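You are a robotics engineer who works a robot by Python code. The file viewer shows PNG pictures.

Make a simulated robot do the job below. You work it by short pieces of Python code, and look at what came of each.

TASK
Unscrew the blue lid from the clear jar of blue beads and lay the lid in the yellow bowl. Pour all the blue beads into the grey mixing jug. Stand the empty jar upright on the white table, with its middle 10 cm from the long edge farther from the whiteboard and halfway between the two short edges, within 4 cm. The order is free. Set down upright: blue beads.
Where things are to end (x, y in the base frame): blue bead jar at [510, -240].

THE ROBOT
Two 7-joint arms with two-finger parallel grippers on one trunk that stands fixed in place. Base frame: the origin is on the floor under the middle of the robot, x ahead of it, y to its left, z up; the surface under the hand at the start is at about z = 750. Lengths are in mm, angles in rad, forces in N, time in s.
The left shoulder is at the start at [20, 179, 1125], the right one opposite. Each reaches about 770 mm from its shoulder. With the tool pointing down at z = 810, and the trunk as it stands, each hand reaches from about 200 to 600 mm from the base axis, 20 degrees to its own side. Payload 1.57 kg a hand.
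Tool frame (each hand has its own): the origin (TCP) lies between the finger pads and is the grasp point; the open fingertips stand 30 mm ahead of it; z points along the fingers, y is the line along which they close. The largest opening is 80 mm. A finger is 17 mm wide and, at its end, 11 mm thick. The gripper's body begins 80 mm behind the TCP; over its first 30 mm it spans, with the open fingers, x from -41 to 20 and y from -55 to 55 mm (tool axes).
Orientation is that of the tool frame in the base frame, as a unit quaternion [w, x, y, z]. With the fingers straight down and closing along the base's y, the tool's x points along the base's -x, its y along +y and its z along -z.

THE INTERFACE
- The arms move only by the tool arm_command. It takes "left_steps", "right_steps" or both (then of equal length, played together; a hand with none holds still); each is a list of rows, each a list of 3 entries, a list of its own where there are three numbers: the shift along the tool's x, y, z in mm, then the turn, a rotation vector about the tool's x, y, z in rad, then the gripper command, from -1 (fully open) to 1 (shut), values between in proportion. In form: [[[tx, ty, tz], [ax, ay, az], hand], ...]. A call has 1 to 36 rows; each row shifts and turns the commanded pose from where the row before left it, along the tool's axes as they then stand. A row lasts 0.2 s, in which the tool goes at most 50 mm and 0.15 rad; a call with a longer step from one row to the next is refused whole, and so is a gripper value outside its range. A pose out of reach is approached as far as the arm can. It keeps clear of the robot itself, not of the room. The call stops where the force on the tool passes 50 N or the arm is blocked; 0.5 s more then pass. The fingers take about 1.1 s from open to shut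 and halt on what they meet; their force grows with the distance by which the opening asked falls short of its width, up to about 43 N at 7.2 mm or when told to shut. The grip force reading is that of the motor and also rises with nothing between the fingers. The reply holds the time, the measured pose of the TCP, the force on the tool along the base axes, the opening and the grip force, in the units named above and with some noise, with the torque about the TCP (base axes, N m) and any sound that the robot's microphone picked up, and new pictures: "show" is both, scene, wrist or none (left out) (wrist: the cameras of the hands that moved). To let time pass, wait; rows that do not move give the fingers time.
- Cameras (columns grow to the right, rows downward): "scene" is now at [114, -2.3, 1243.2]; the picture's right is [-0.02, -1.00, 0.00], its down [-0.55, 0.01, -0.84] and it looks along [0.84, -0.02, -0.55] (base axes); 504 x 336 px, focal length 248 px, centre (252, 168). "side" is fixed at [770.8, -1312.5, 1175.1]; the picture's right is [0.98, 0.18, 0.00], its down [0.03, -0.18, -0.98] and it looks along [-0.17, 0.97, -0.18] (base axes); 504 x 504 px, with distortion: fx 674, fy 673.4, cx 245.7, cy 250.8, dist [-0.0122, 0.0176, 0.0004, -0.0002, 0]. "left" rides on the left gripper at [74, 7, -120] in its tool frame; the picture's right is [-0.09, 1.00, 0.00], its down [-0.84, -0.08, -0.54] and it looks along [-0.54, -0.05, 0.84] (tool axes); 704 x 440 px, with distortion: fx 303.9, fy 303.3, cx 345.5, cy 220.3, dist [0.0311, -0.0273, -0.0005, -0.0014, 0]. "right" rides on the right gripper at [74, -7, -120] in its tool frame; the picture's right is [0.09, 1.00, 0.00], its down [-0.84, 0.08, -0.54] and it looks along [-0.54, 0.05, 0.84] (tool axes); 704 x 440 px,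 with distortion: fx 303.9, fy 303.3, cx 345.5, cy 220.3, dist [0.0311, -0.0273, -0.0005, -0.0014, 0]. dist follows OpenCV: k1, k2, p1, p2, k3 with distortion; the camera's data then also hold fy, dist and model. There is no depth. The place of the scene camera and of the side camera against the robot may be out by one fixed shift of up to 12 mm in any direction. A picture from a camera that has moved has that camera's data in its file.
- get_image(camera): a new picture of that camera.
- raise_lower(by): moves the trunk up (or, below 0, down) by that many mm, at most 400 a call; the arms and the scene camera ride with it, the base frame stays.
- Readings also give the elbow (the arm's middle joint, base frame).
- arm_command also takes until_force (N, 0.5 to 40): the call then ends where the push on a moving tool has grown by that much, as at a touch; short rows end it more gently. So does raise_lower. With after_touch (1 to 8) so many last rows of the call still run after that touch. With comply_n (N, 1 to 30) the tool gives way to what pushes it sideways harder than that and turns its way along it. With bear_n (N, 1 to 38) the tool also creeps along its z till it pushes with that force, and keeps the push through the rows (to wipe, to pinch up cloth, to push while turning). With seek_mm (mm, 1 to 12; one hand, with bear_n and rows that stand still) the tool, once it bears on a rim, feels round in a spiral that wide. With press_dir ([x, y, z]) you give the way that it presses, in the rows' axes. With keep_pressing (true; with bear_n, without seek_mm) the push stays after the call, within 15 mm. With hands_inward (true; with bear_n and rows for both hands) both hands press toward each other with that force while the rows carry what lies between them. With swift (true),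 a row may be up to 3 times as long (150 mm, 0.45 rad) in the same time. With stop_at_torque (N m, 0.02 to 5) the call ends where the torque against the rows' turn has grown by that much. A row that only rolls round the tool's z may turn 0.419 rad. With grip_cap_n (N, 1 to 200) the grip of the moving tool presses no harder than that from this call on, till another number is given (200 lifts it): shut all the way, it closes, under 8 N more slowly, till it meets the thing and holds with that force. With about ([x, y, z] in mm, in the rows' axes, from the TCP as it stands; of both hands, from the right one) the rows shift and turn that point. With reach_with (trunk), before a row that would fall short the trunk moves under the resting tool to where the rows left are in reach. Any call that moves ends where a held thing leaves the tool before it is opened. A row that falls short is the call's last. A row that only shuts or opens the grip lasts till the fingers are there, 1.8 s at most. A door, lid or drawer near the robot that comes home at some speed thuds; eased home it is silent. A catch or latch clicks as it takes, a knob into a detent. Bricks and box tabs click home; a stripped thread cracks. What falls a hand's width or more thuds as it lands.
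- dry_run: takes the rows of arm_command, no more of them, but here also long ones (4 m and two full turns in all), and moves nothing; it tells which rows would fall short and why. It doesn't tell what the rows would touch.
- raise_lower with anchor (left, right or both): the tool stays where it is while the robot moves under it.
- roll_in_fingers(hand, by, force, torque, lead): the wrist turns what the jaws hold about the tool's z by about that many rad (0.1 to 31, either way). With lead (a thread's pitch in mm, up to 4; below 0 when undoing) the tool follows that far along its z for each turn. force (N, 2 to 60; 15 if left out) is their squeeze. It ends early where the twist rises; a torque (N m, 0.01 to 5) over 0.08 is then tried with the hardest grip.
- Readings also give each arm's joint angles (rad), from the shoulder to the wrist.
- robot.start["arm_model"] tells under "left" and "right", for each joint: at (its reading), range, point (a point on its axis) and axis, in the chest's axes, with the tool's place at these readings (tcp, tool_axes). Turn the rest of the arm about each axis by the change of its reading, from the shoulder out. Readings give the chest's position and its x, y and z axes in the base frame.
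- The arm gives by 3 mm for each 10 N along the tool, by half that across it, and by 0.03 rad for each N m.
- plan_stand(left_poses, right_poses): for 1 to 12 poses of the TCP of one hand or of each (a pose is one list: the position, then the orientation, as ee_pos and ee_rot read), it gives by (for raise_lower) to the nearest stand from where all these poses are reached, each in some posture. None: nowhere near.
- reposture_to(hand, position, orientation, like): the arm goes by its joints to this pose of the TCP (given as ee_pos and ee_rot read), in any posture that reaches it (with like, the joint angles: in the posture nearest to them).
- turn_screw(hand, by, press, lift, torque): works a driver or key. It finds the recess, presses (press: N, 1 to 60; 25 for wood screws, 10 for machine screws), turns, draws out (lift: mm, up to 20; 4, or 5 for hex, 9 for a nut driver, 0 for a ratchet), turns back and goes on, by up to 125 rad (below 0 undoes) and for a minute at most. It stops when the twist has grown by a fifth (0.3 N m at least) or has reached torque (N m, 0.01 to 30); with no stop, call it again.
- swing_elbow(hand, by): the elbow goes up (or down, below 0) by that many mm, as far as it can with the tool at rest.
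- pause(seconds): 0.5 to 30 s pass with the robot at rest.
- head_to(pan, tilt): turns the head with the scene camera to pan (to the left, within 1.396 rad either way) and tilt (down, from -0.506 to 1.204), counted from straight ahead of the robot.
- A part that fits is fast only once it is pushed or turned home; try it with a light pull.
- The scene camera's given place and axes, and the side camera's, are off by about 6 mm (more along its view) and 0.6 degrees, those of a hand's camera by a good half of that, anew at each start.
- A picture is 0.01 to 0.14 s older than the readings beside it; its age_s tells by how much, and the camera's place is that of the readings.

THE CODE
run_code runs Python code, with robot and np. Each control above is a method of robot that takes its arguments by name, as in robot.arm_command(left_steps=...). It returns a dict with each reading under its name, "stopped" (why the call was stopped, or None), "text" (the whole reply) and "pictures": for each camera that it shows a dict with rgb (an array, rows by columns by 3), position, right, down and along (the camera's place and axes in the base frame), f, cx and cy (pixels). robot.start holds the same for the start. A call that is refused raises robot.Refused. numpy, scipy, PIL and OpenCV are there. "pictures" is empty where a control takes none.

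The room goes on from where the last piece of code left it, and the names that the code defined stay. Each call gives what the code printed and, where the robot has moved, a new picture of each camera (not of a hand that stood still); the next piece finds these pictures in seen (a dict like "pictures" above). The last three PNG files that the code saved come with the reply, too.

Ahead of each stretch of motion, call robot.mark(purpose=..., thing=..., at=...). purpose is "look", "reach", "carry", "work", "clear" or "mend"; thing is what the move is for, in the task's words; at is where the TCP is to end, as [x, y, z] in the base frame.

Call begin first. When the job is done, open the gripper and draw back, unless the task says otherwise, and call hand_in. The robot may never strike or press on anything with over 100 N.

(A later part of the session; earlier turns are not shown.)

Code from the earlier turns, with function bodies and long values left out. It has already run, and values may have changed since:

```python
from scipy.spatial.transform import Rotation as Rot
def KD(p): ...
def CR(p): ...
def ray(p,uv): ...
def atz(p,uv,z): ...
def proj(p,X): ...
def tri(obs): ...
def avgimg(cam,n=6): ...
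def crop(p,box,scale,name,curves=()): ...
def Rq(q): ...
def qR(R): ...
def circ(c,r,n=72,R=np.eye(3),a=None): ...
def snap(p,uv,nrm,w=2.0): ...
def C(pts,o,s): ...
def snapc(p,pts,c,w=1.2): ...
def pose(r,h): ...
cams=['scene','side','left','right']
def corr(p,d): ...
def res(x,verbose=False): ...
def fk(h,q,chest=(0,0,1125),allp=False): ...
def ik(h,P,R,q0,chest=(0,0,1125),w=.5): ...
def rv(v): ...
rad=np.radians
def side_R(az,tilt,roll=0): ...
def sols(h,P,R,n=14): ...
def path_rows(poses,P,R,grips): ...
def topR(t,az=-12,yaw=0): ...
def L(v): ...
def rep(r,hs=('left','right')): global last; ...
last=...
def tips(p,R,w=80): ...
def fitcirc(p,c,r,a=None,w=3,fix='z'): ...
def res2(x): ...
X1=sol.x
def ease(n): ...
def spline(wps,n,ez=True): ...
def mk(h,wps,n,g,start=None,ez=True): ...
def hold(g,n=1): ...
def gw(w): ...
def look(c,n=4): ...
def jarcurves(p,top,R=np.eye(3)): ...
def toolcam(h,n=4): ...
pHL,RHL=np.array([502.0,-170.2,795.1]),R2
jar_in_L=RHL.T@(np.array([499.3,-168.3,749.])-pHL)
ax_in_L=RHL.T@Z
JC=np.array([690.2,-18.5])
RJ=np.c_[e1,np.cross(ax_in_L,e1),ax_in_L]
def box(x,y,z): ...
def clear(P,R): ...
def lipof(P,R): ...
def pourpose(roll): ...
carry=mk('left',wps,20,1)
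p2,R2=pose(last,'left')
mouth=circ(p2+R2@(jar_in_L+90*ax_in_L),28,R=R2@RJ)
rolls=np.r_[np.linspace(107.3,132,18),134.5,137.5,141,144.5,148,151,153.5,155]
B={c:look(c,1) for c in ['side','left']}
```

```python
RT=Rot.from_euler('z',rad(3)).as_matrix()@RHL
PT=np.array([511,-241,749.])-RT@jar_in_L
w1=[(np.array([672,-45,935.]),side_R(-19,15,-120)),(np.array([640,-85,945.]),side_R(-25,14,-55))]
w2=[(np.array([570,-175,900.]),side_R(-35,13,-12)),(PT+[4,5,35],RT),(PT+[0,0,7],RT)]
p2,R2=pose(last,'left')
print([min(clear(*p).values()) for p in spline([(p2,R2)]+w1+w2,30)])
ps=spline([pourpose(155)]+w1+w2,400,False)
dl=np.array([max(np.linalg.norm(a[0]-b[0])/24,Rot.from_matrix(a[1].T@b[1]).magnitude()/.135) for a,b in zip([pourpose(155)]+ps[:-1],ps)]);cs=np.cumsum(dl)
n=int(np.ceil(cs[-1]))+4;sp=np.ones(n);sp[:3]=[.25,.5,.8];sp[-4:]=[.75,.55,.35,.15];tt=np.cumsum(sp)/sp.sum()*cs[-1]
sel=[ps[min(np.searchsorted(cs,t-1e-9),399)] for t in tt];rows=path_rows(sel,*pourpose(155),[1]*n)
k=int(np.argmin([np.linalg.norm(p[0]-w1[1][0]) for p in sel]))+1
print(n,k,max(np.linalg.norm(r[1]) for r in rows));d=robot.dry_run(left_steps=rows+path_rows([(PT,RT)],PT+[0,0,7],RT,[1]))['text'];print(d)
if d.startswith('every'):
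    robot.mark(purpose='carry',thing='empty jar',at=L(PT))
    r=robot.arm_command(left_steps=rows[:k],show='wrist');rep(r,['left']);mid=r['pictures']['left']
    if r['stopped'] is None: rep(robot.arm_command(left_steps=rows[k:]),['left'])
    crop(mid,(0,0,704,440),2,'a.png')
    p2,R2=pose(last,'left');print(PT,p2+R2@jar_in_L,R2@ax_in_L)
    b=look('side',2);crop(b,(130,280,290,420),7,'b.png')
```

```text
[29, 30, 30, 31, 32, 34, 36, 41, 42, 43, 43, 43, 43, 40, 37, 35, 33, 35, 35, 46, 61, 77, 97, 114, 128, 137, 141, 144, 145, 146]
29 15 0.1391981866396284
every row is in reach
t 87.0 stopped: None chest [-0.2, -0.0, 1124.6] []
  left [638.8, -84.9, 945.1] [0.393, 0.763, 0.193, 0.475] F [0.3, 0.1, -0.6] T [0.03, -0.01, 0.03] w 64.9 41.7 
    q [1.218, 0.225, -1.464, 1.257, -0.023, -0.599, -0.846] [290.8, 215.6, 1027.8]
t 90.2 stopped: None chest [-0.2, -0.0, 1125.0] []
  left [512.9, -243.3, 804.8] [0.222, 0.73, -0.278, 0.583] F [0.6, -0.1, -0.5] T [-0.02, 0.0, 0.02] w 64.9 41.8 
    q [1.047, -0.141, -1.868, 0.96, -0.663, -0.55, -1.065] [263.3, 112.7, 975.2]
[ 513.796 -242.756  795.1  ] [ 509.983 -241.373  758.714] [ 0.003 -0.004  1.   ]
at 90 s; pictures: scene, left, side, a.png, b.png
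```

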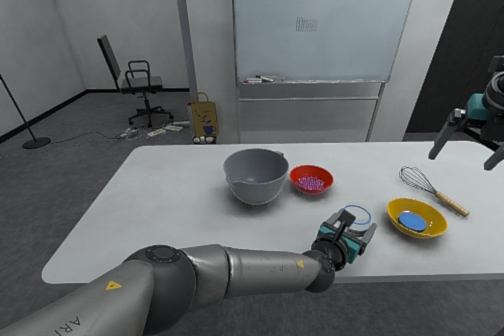

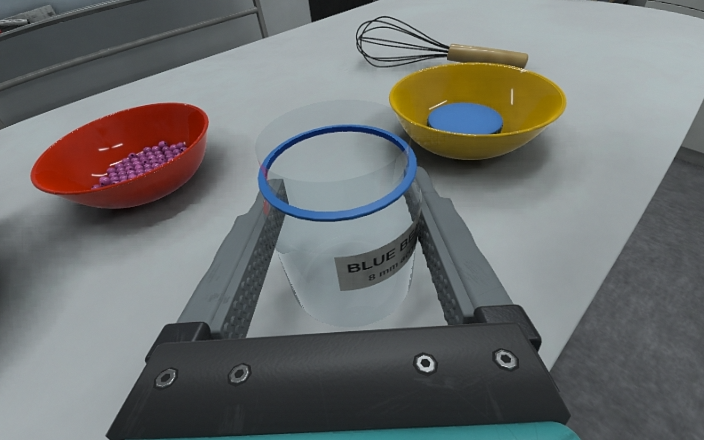

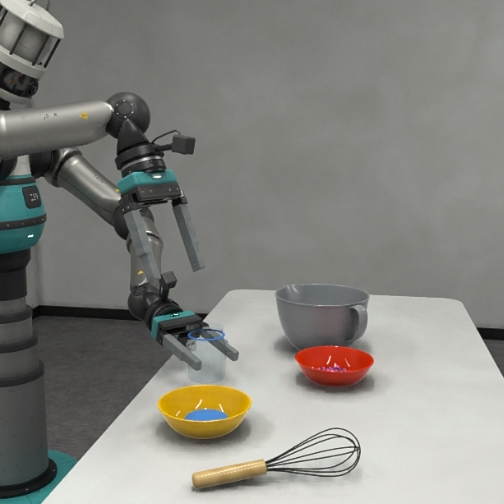

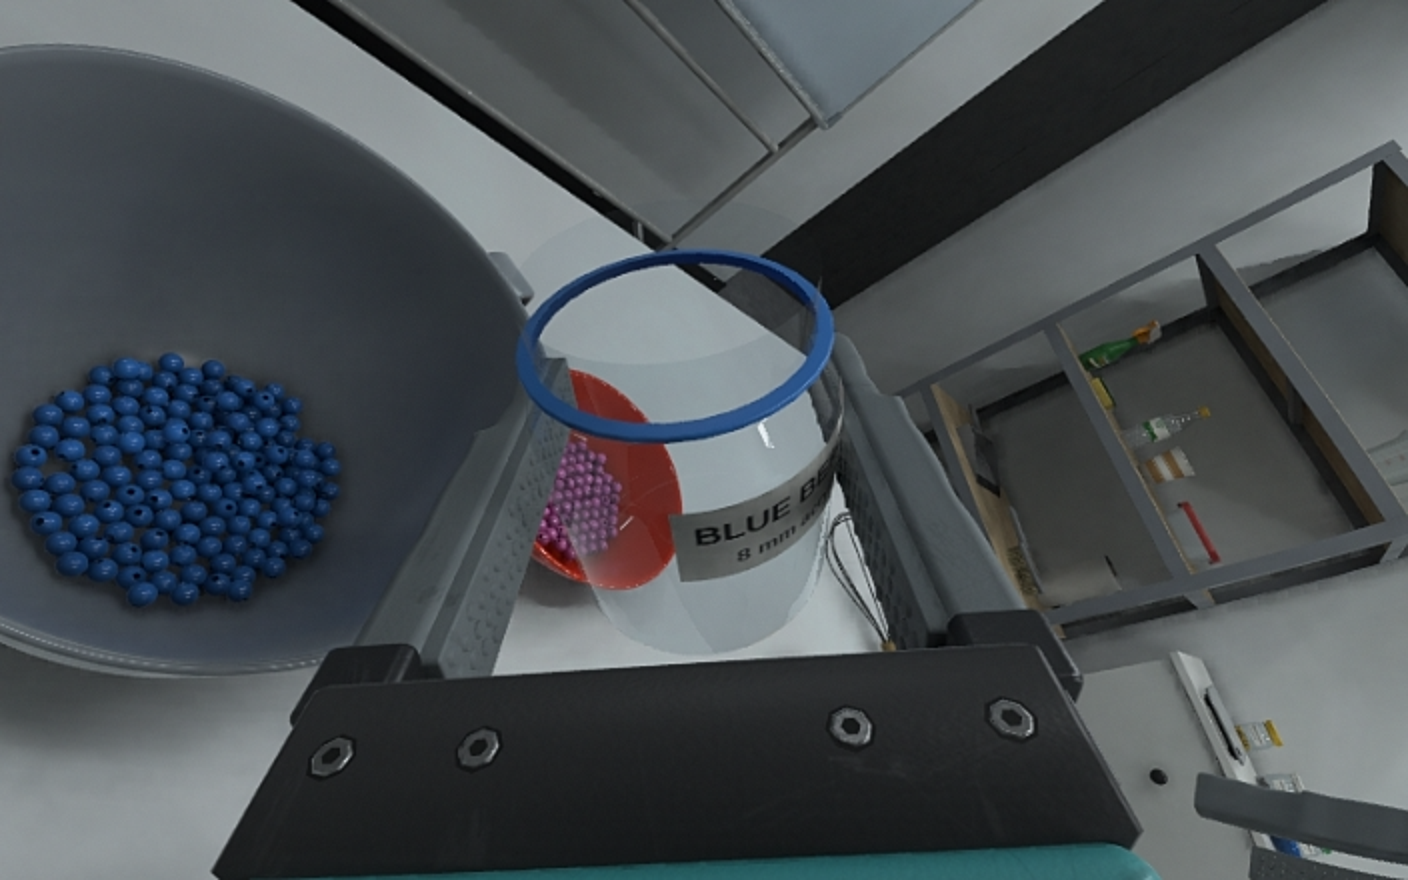

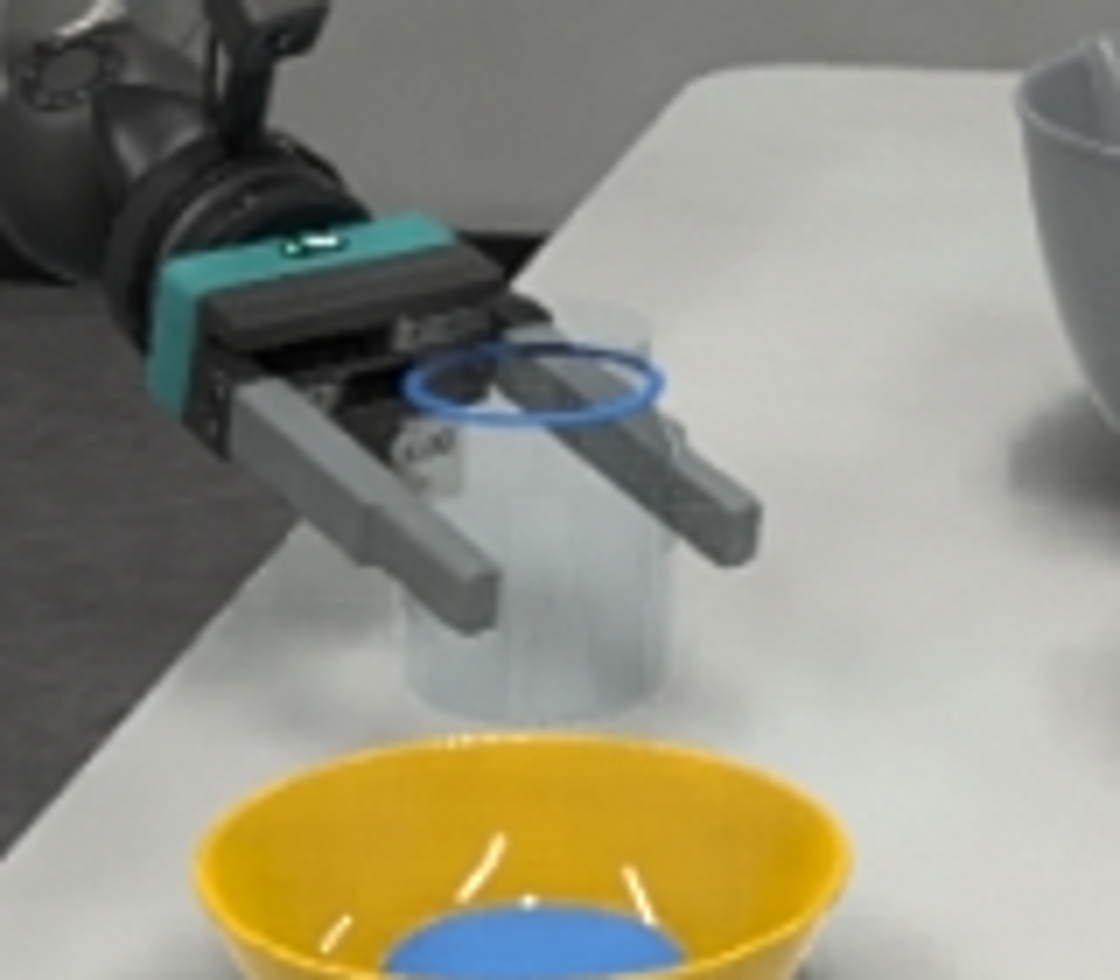

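```python
p2,R2=pose(last,'left')
robot.mark(purpose='carry',thing='empty jar',at=L(PT))
rep(robot.arm_command(left_steps=[[L(R2.T@[0,0,-a]),[0,0,0],1] for a in (2,2.5,2,1.3,1,.8,.8,.6,.5)],until_force=2.5),['left'])
```

```text
t 92.3 stopped: stopped in row 8 (left hand): the force on the tool changed by as much as was asked; the commanded pose now lies on the row's line, as far along as the tool got chest [-0.3, -0.0, 1124.9] []
  left [512.7, -243.4, 795.6] [0.222, 0.73, -0.278, 0.584] F [0.5, -0.1, 0.9] T [-0.05, -0.02, 0.02] w 64.9 41.3 
    q [1.023, -0.157, -1.864, 0.915, -0.716, -0.534, -1.026] [259.6, 107.6, 971.0]
at 92 s; pictures: scene, left, side
```

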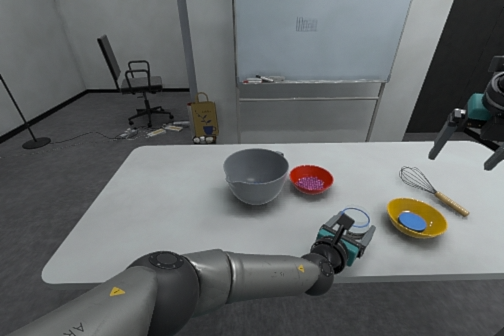

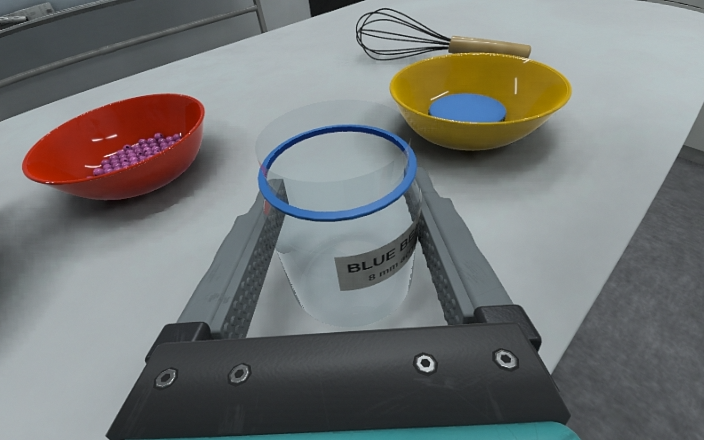

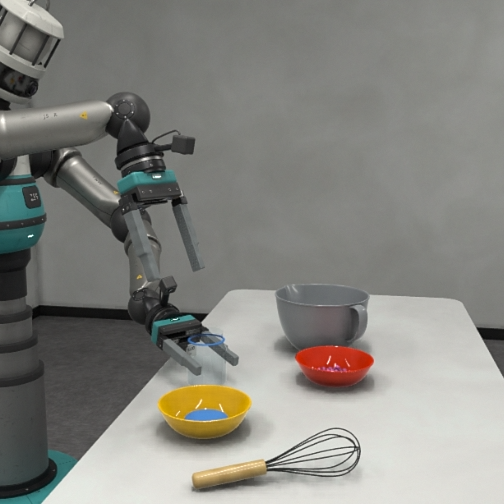

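```python
p2,R2=pose(last,'left');PEL=np.array([440,-90,960.])
rows=hold(-1,2)+mk('left',[(p2-40*R2[:,2]+[0,0,4],R2),(p2-80*R2[:,2]+[0,0,16],R2),(PEL,side_R(-28,13))],14,-1)
print(robot.dry_run(left_steps=rows)['text'])
robot.mark(purpose='clear',thing='empty jar',at=L(PEL))
rep(robot.arm_command(left_steps=rows))
B={c:look(c,4) for c in cams}
ring=np.array([510,-241.3,825.])
crop(B['left'],(0,0,704,330),2,'a.png',[proj(B['left'],circ(ring,30.5))])
crop(B['scene'],(30,130,504,300),3,'b.png',[proj(B['scene'],circ(ring,30.5,24))])
crop(B['side'],(130,270,504,500),4,'c.png',[proj(B['side'],circ(ring,30.5,24))]+[proj(B['side'],circ(X1[k:k+3],X1[k+3],36)) for k in (28,32,36)])
```

```text
every row is in reach
t 96.2 stopped: None chest [0.1, 0.4, 1124.1] []
  left [440.3, -88.7, 957.8] [0.152, 0.758, -0.189, 0.606] F [0.2, -0.3, -0.1] T [-0.01, 0.0, 0.0] w 80.0 0.0 
    q [1.333, 0.415, -1.796, 2.143, -0.171, -1.267, -1.485] [287.3, 273.1, 1052.6]
  right [502.1, -406.9, 999.5] [0.05, 0.951, -0.229, 0.2] F [0.5, -0.5, -0.8] T [0.02, -0.04, -0.02] w 80.1 0.0 
    q [1.737, 1.136, -1.569, 1.473, 1.325, -1.442, -2.332] [166.4, -432.8, 1149.7]
at 96 s; pictures: scene, left, side, a.png, b.png, c.png
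```

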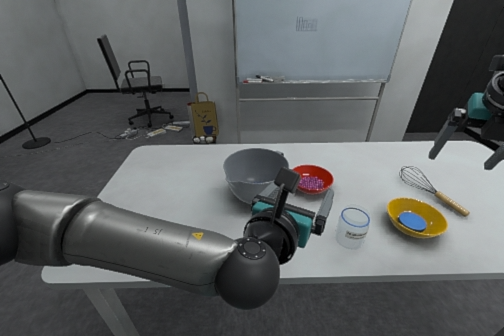

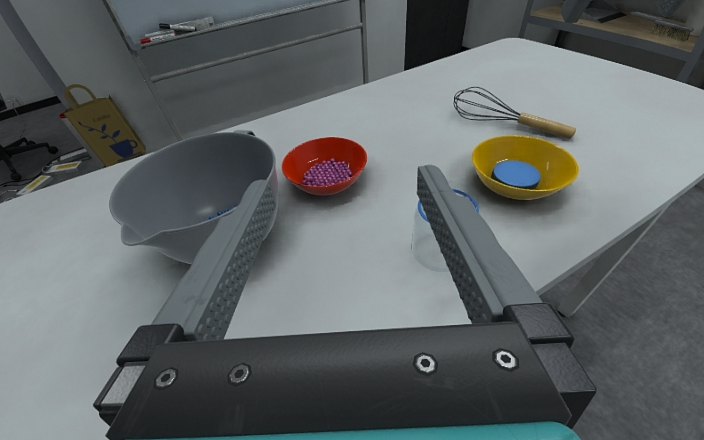

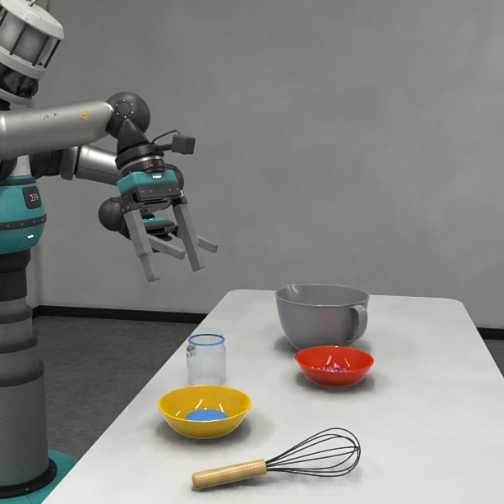

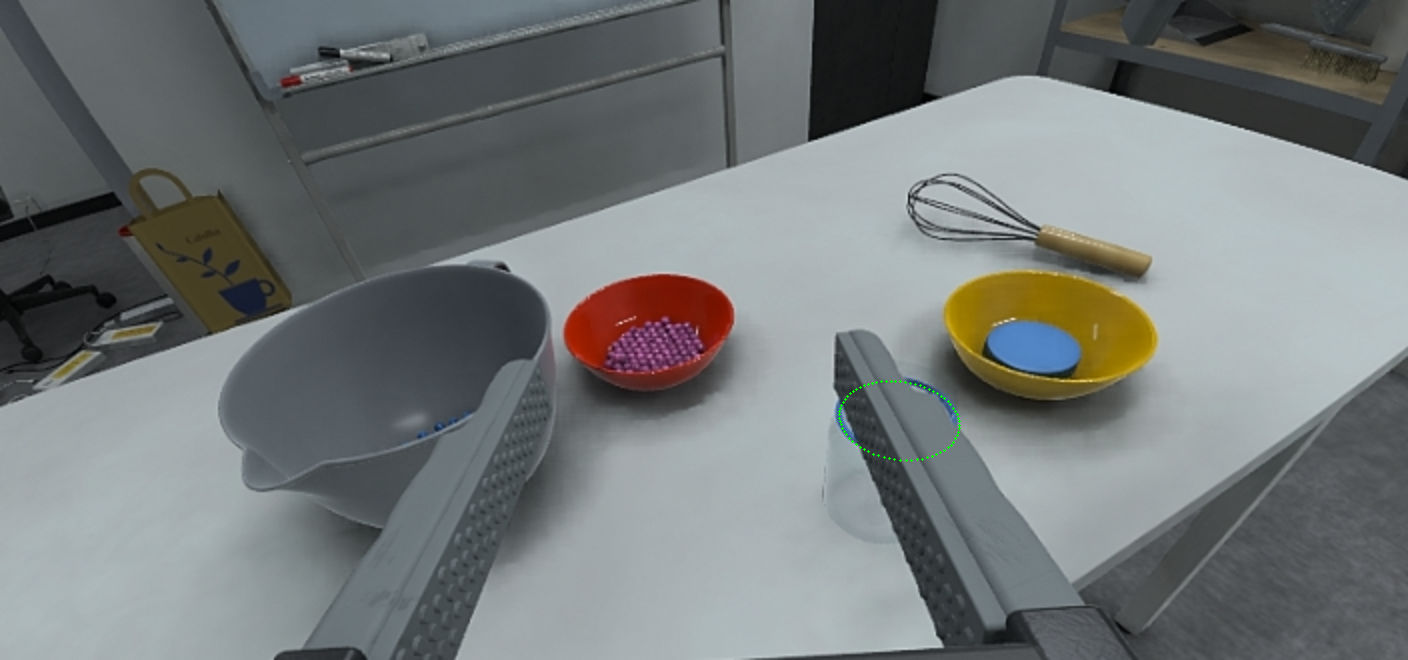

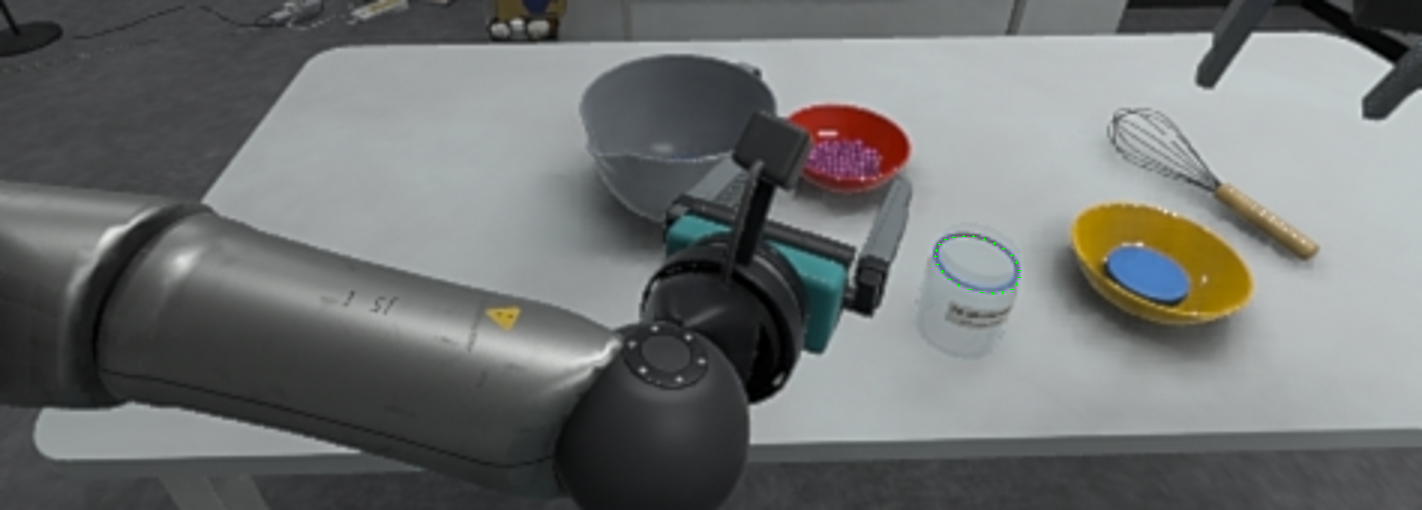

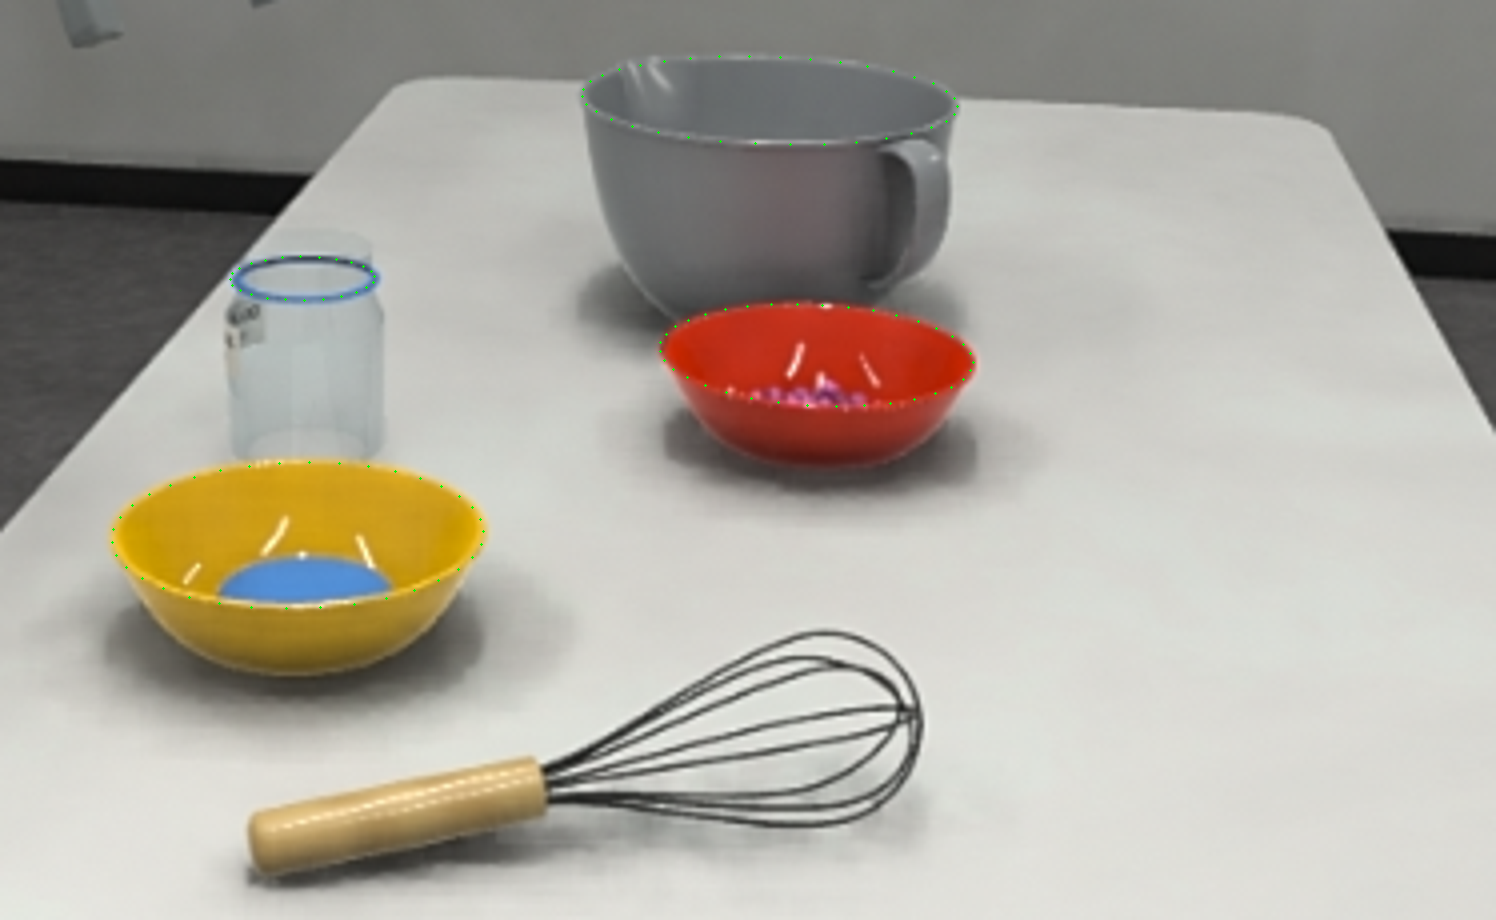

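Request:
hand_in()

```text
Handed in.
```

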